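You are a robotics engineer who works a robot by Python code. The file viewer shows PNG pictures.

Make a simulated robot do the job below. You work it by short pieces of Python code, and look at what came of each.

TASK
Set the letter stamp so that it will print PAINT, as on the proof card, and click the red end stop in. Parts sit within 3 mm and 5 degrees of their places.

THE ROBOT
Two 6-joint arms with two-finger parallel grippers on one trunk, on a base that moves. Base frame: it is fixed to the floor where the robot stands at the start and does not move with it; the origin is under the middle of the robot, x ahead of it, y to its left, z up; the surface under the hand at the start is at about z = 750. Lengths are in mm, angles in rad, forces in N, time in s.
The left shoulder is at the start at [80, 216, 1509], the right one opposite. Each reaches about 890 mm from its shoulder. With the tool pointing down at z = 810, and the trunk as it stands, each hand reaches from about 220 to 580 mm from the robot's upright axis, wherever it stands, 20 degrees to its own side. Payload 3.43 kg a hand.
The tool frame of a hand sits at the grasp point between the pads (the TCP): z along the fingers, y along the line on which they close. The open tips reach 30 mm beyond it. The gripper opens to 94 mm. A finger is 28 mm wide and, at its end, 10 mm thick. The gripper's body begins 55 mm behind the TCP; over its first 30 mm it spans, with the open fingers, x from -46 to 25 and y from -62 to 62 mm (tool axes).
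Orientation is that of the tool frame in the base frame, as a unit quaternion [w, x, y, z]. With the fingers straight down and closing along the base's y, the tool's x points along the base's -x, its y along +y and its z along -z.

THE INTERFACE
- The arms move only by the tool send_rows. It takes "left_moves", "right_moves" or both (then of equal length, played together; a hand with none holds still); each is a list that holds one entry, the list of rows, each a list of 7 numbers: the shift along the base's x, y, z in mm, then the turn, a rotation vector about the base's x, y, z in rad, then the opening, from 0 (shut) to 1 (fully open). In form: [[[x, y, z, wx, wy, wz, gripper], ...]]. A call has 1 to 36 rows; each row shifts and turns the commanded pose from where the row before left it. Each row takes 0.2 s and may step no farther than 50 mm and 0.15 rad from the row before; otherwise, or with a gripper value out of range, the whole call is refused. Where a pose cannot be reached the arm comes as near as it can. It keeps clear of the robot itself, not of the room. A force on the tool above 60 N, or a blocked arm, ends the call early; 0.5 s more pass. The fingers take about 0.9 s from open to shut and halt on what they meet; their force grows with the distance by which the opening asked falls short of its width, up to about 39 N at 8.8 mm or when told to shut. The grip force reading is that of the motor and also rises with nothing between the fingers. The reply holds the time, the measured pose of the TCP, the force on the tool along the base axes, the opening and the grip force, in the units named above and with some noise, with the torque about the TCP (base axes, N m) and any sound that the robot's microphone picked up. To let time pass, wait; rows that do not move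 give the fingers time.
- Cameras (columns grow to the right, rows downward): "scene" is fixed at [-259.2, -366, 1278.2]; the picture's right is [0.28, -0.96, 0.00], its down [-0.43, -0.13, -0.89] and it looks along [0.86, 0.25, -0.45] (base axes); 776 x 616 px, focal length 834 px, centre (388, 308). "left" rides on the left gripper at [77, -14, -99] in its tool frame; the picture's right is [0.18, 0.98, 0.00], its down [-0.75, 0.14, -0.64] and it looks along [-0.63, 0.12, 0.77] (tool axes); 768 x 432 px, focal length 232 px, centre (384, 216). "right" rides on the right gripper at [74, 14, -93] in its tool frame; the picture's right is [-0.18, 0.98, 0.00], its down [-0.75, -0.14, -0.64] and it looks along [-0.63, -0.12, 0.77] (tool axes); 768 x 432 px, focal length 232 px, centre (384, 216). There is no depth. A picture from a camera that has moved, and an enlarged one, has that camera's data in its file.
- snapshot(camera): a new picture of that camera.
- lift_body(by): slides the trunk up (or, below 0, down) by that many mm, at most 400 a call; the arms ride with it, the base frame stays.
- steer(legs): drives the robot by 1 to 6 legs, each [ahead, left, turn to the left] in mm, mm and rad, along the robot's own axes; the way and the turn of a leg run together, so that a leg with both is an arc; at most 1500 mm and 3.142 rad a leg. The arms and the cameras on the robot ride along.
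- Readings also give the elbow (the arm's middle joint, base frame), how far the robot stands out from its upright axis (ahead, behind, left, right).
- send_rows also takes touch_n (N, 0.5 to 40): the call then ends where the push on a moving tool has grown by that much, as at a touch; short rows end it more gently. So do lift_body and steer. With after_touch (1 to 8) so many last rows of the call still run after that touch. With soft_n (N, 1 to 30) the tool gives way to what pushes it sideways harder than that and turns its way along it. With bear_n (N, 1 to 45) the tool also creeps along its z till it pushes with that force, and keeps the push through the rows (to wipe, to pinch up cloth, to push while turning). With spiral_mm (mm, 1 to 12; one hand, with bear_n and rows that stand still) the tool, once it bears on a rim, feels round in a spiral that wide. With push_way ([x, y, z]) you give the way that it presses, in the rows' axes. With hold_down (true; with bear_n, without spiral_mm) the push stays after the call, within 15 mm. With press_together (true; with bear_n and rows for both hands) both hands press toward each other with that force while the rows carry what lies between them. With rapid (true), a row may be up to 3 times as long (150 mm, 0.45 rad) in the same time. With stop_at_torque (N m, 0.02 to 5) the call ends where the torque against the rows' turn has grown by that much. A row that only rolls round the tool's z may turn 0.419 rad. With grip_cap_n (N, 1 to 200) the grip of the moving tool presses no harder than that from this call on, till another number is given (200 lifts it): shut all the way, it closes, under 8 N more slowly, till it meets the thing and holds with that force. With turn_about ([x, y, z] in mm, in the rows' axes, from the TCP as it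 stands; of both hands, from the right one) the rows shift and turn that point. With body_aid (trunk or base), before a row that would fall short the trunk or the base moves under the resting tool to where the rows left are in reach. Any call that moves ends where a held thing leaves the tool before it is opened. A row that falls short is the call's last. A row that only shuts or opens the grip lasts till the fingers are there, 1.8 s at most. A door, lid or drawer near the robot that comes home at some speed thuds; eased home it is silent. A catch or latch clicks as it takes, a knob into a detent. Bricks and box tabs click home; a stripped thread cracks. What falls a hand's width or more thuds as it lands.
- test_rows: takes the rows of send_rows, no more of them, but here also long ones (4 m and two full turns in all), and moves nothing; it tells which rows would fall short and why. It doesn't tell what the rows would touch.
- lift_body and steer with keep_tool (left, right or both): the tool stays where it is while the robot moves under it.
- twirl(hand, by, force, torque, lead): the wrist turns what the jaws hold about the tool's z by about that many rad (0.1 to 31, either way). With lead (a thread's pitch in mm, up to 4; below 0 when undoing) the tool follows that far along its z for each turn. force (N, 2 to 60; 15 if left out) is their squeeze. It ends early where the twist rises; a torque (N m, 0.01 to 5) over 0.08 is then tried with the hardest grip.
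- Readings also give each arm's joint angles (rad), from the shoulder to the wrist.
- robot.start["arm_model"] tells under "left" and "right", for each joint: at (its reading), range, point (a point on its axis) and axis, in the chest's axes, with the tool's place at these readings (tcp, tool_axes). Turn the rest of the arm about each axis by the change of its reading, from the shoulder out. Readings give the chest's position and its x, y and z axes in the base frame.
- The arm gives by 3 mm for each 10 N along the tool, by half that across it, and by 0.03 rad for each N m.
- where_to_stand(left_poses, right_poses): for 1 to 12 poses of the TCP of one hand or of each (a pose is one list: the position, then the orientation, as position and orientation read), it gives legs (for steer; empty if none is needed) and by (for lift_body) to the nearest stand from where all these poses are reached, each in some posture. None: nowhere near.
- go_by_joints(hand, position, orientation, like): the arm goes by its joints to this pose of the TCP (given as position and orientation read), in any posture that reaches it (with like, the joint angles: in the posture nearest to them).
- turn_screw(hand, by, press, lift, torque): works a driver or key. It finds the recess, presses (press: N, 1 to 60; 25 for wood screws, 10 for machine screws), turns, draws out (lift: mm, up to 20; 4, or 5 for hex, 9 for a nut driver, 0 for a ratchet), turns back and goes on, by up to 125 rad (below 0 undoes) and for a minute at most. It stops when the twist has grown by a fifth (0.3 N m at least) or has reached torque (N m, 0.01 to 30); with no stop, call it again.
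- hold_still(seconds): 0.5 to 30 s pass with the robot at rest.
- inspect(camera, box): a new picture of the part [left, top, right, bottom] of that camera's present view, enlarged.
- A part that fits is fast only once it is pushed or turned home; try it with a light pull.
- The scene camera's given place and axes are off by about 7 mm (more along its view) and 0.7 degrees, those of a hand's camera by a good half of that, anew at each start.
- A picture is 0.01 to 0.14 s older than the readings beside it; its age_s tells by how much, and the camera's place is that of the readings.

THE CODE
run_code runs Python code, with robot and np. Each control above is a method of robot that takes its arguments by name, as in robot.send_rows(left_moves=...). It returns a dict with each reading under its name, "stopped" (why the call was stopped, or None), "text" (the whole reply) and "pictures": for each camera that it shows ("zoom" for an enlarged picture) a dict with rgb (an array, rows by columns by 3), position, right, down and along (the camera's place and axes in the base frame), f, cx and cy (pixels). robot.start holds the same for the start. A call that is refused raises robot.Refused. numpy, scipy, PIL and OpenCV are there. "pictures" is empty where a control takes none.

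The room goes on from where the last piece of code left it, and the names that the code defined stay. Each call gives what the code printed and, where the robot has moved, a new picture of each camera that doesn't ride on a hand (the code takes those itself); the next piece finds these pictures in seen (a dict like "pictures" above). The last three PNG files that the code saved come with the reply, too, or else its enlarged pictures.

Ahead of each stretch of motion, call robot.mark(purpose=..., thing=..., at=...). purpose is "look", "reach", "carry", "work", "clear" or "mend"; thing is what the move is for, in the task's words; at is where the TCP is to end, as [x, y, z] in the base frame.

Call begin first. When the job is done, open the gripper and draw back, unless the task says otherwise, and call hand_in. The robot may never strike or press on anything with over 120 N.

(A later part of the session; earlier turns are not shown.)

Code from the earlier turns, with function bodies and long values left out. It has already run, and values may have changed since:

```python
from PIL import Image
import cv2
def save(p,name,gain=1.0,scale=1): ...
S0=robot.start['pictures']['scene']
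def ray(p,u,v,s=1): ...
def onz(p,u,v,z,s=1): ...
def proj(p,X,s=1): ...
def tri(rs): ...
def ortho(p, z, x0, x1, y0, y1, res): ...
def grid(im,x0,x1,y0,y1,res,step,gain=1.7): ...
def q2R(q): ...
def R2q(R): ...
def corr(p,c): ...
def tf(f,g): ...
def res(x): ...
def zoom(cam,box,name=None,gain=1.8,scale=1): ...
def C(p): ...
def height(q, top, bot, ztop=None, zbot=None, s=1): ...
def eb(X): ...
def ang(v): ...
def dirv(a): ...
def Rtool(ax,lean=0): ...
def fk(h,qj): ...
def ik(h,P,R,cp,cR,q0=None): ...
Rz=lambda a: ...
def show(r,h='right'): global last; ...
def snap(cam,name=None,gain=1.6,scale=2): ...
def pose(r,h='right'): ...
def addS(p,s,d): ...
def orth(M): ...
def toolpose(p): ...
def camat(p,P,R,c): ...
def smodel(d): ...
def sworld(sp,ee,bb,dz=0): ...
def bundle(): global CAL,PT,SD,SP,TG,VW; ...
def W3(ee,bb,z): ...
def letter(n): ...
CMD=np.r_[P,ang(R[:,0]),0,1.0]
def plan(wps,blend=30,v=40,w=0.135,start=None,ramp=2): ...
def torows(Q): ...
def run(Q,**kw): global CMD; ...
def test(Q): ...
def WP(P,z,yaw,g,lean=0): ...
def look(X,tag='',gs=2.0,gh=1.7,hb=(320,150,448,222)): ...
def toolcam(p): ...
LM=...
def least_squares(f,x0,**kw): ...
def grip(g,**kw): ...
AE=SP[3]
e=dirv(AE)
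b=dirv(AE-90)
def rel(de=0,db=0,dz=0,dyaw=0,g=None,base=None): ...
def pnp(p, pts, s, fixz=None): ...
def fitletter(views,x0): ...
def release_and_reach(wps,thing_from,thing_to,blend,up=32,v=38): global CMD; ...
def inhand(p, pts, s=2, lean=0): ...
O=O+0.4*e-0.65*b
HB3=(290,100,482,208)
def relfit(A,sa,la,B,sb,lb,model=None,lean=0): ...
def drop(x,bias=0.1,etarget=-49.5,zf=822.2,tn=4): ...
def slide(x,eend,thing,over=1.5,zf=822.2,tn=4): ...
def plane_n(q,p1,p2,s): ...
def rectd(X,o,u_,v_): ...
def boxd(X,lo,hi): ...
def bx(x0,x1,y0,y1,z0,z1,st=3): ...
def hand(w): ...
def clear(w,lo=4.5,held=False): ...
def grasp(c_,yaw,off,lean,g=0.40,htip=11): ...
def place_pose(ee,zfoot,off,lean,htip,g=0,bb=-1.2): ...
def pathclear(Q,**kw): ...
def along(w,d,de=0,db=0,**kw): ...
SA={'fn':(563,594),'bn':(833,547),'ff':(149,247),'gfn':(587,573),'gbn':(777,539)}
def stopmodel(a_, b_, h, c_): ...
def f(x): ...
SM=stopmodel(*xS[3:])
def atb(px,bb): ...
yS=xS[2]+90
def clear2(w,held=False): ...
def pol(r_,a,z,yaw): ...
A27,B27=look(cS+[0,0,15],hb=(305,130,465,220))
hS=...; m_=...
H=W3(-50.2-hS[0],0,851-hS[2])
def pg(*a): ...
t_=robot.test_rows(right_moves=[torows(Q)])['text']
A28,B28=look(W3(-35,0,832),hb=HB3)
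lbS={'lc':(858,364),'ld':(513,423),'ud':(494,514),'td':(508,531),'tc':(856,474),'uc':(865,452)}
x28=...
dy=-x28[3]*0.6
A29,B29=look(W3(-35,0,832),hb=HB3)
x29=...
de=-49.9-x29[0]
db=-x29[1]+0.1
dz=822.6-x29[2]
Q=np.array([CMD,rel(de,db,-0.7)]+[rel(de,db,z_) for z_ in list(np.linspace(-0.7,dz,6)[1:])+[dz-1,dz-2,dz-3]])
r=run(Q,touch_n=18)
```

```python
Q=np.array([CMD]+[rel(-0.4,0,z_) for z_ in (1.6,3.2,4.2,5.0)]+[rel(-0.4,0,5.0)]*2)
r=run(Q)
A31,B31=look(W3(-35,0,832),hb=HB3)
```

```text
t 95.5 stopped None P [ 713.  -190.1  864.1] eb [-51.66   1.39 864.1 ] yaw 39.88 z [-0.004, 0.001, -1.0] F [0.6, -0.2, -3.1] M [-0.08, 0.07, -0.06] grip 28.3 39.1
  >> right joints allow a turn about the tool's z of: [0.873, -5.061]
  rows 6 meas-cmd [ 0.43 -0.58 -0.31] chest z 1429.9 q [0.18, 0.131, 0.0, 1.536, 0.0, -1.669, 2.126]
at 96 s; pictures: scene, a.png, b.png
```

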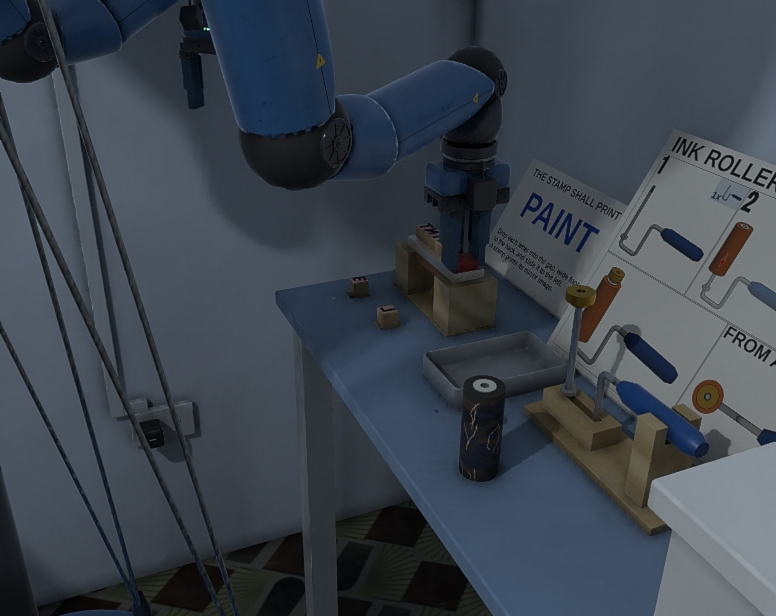

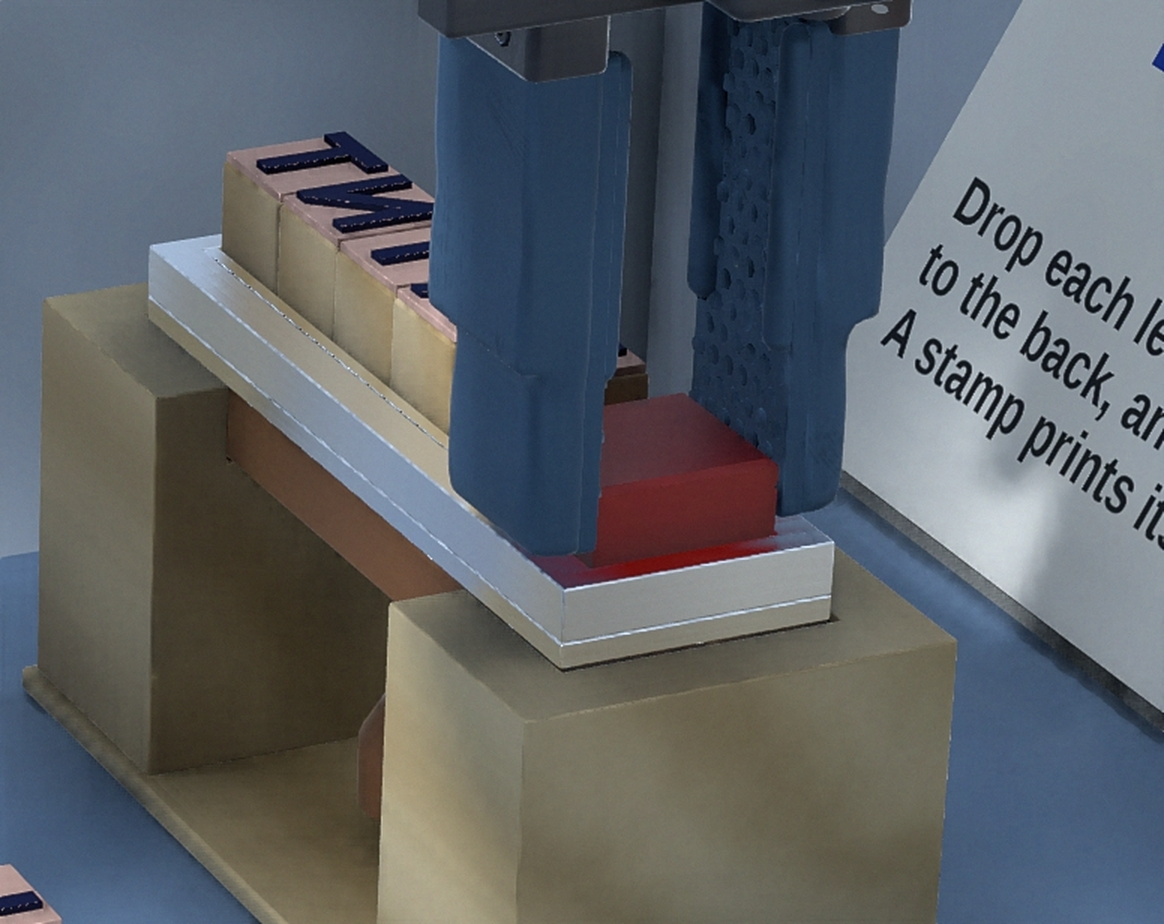

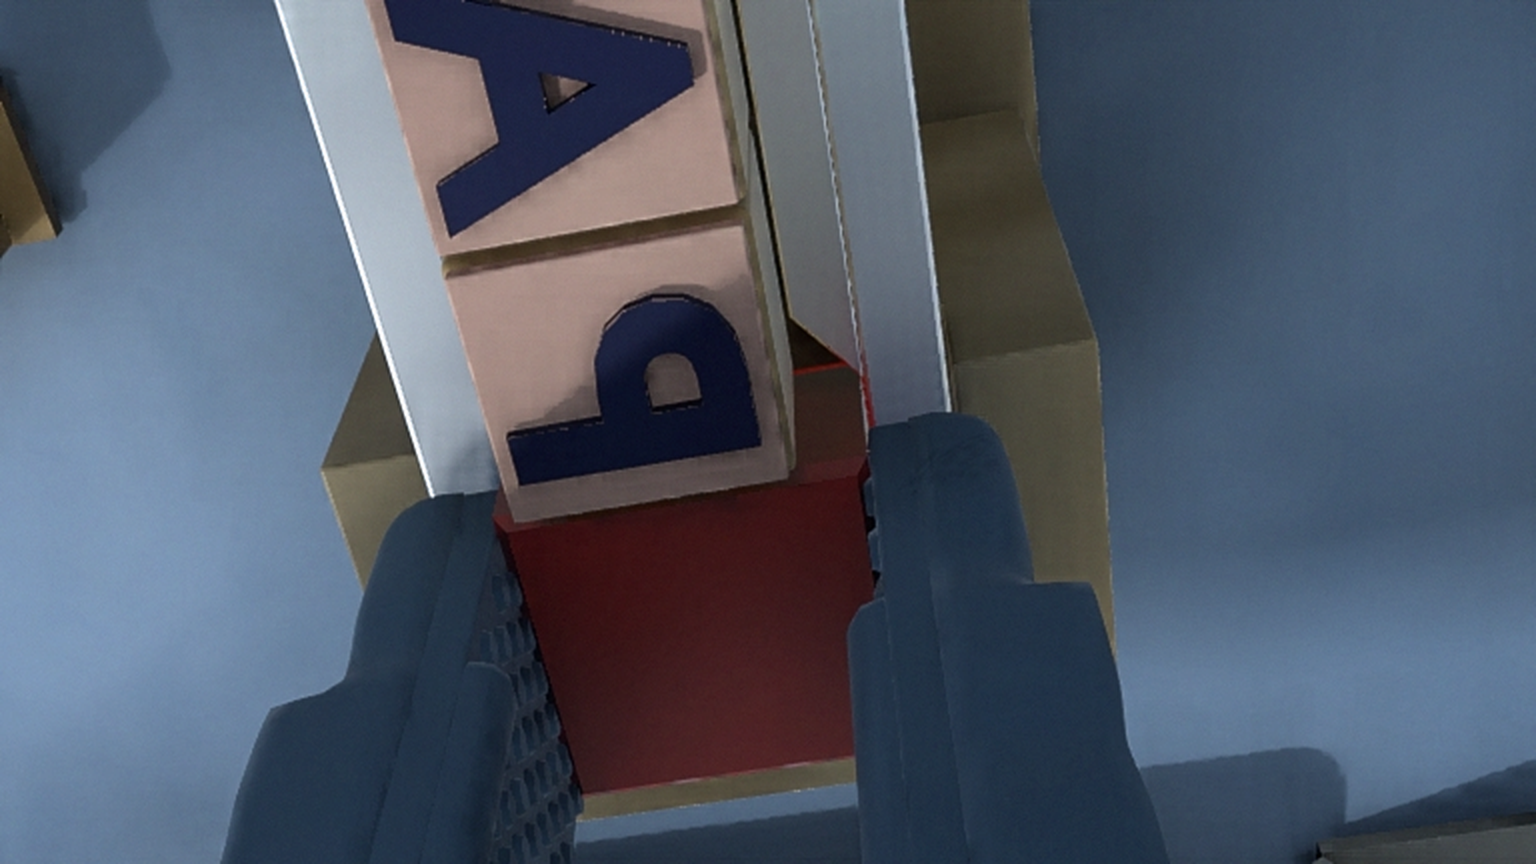

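```python
r=run(np.array([CMD,rel(0,0,-1.2),rel(0,0,-2.2)]))
end=WP(W3(-85,-30,0),958,AE,1.0)
robot.mark(purpose='clear',thing='red end stop',at=[float(v) for v in end[:3]])
r=grip(0.55); assert r['right_grip_width']>45
Q=plan([rel(dz=45,g=0.8),end],blend=20,v=30); test(Q)
r=run(Q)
A32,B32=look(W3(0,0,832),hb=(290,70,546,240))
S3=snap('scene'); a1=S0['rgb'][200:580,260:740]; a2=S3['rgb'][200:580,260:740]
Image.fromarray(np.clip(np.hstack([a1,a2])*1.8,0,255).astype(np.uint8)).resize((1920,760),Image.LANCZOS).save('cmp.png')
```

```text
t 96.1 stopped None P [ 713.  -190.1  862.8] eb [-51.66   1.39 862.8 ] yaw 39.88 z [-0.001, 0.002, -1.0] F [-0.1, 0.5, 0.6] M [-0.07, 0.05, 0.04] grip 28.3 38.5
  >> right joints allow a turn about the tool's z of: [0.873, -5.061]
  rows 2 meas-cmd [ 0.43 -0.58  0.59] chest z 1429.9 q [0.182, 0.131, 0.0, 1.532, 0.002, -1.663, 2.124]
t 97.2 stopped None P [ 712.3 -189.   863.5] eb [-51.49   0.09 863.5 ] yaw 39.88 z [-0.001, 0.002, -1.0] F [-0.5, 0.3, -1.1] M [-0.02, -0.01, 0.0] grip 51.4 0.1
  >> right joints allow a turn about the tool's z of: [0.873, -5.061]
  rows 1 meas-cmd [-0.27  0.52  1.29] chest z 1429.9 q [0.18, 0.129, 0.0, 1.532, 0.002, -1.662, 2.124]
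6 every row is in reach
t 98.8 stopped None P [ 667.  -186.3  958.3] eb [-84.63 -30.92 958.3 ] yaw 39.62 z [-0.001, -0.003, -1.0] F [0.2, -0.5, 0.6] M [0.0, 0.03, 0.07] grip 94.1 0.1
  >> right joints allow a turn about the tool's z of: [0.873, -5.061]
  rows 6 meas-cmd [-0.3   0.95  0.3 ] chest z 1429.9 q [0.209, 0.044, 0.0, 1.937, -0.003, -1.983, 2.101]
at 99 s; pictures: scene, a.png, b.png, cmp.png
```

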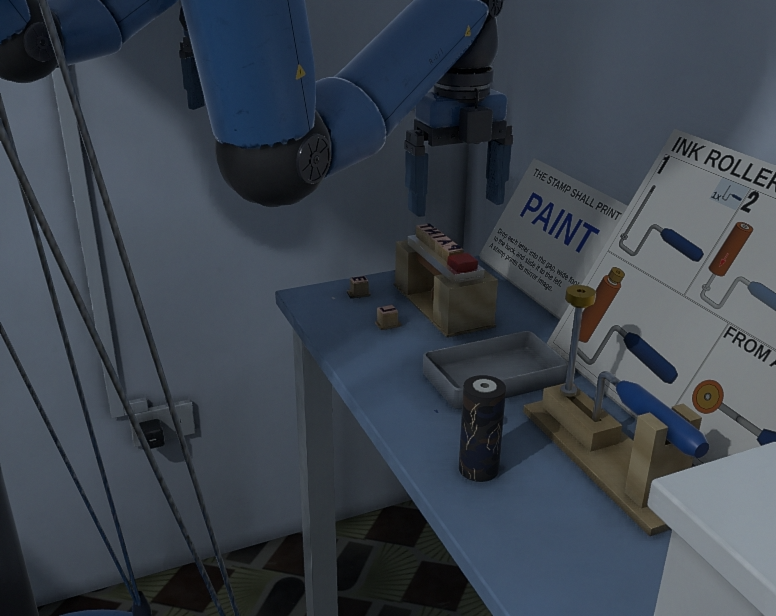

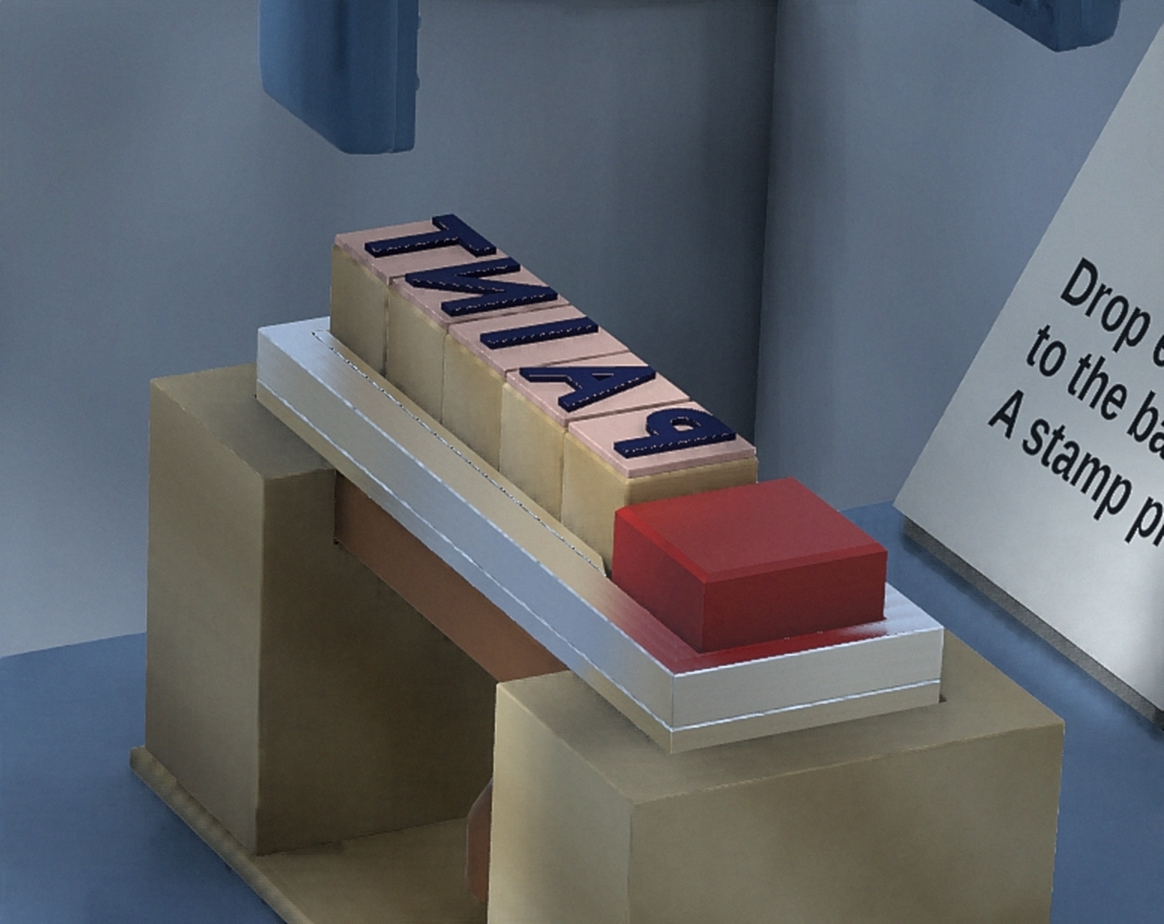

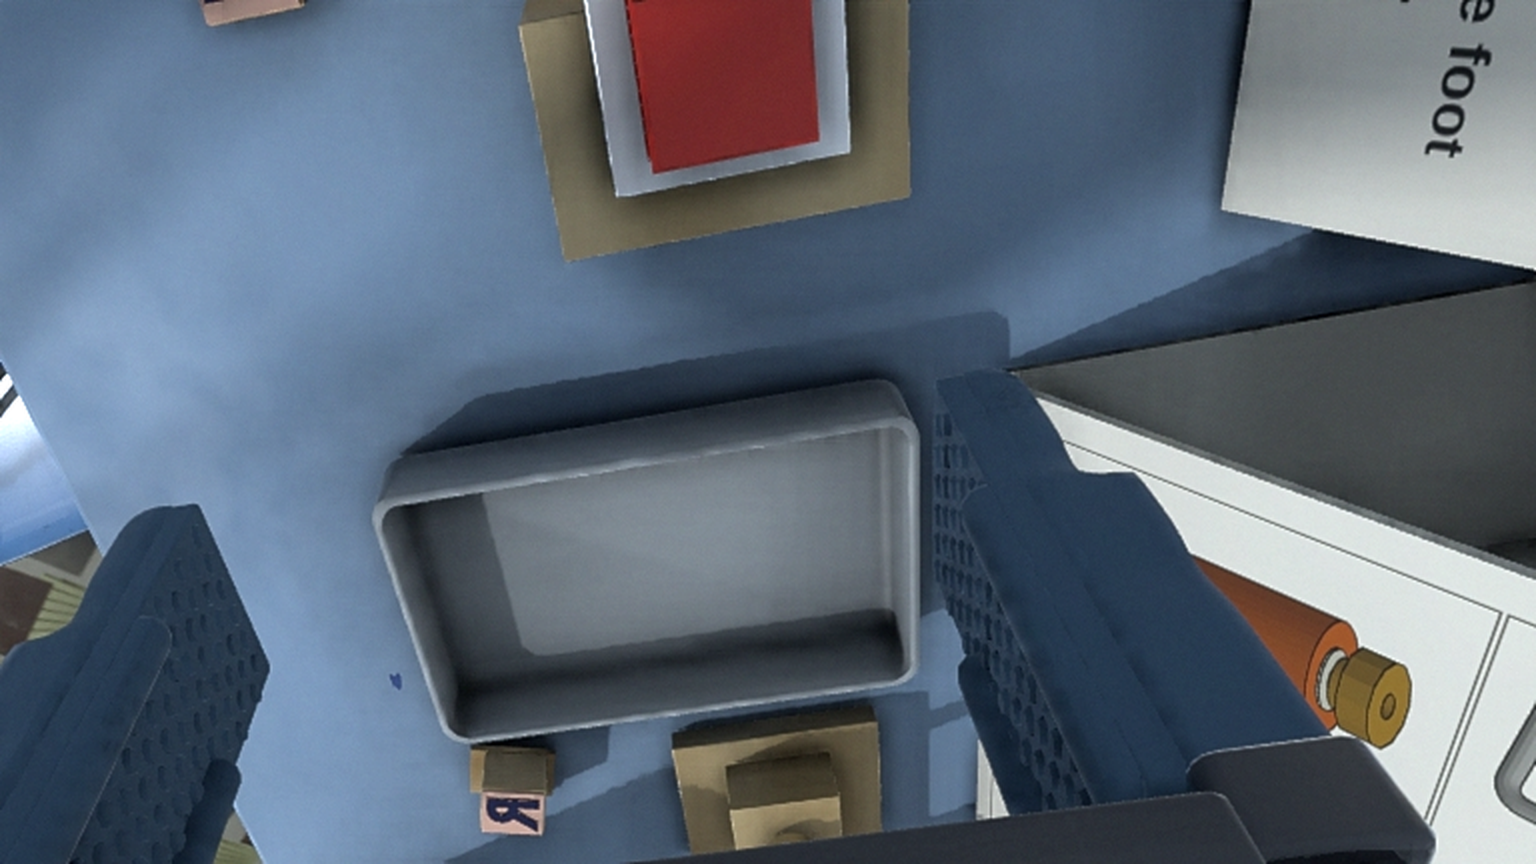

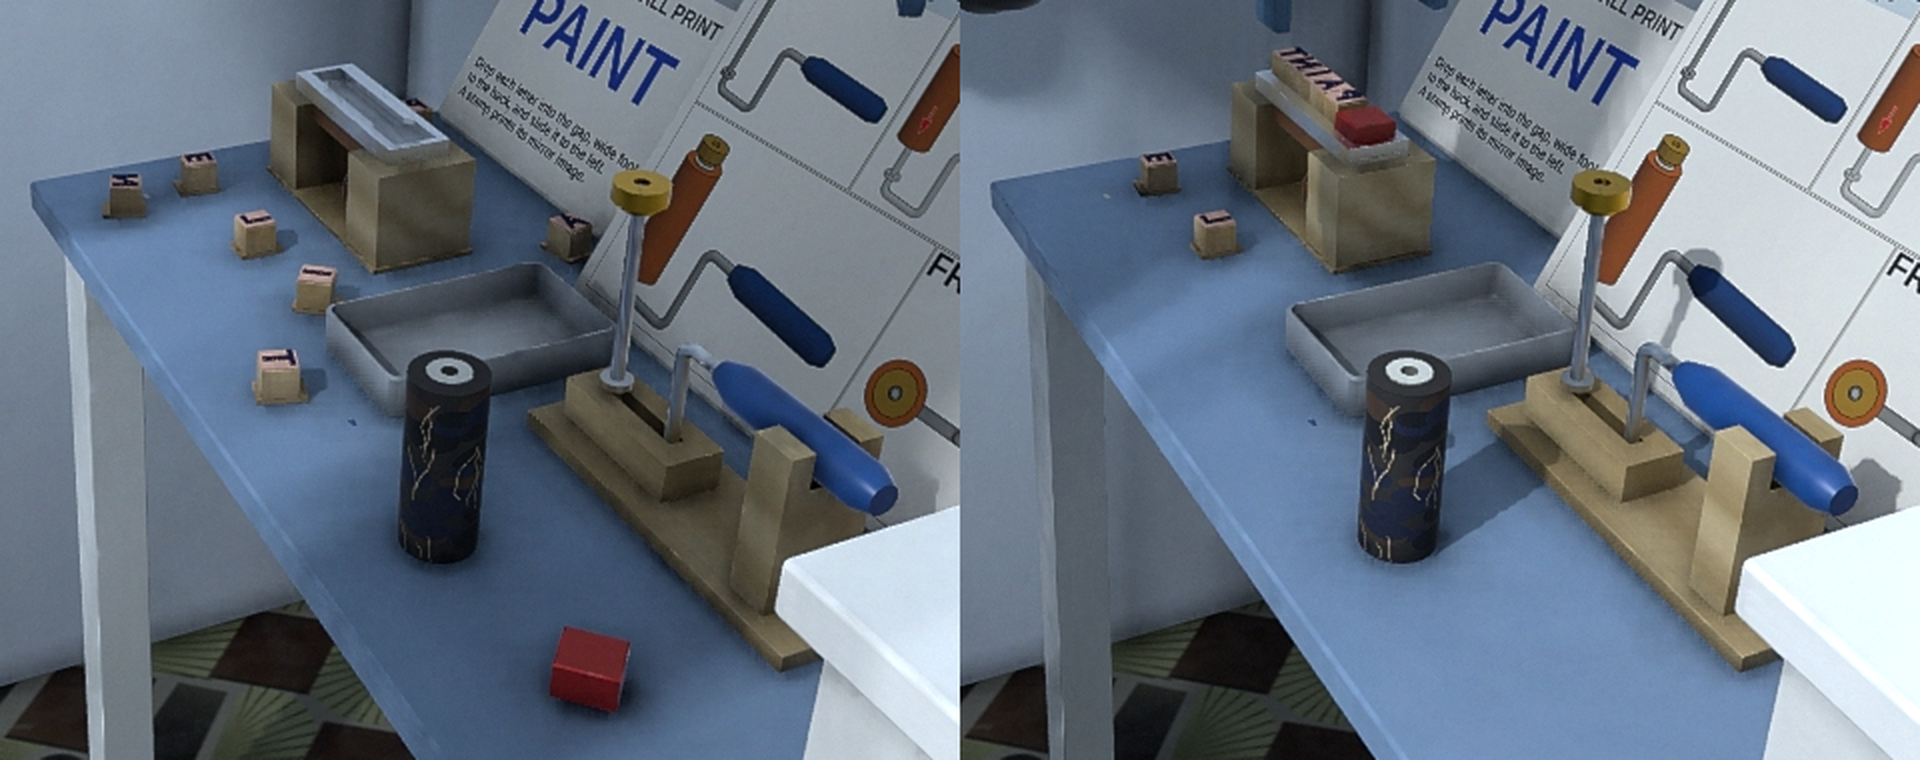

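```python
q=C(A32)
print('letter corners',[eb(onz(q,*p,845.9,1.5))[:2] for p in [(335,235),(390,276),(447,321),(504,369),(566,420),(628,471),(755,449)]])
print('stop',[eb(onz(q,*p,841.6,1.5))[:2] for p in [(621,506),(706,573),(878,542),(792,478)]])
es=np.arange(-80,80,0.12); bs_=np.arange(30,-30,-0.12); Bb,Ee=np.meshgrid(bs_,es,indexing='ij')
X=O+Ee[...,None]*e+Bb[...,None]*b; X[...,2]=846.8; uv=proj(q,X)-0.5
Image.fromarray(np.clip(cv2.remap(q['rgb'],uv[...,0].astype(np.float32),uv[...,1].astype(np.float32),cv2.INTER_CUBIC)*1.9,0,255).astype(np.uint8)).save('print.png')
```

```text
letter corners [array([ 64.52, -11.2 ]), array([ 45.94, -10.65]), array([ 26.29, -10.53]), array([  6.13, -10.94]), array([-14.72, -11.15]), array([-34.95, -11.37]), array([-34.9 ,   9.44])]
stop [array([-37.11, -13.41]), array([-62.75, -13.09]), array([-62.64,  14.75]), array([-37.66,  14.31])]
at 99 s; pictures: print.png
```

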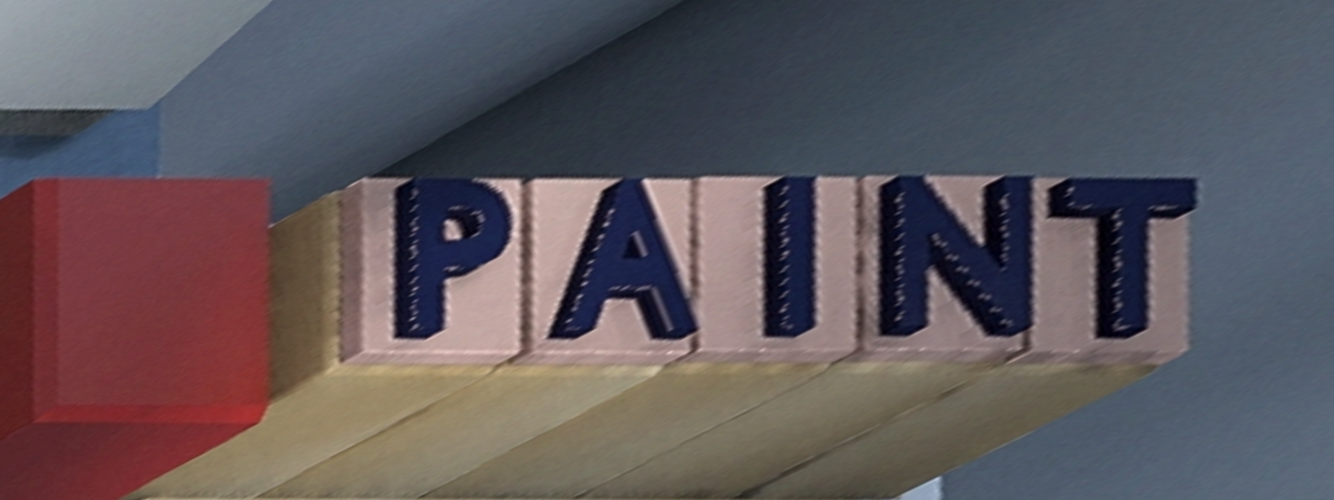

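Request:
hand_in()

```text
Handed in.
```

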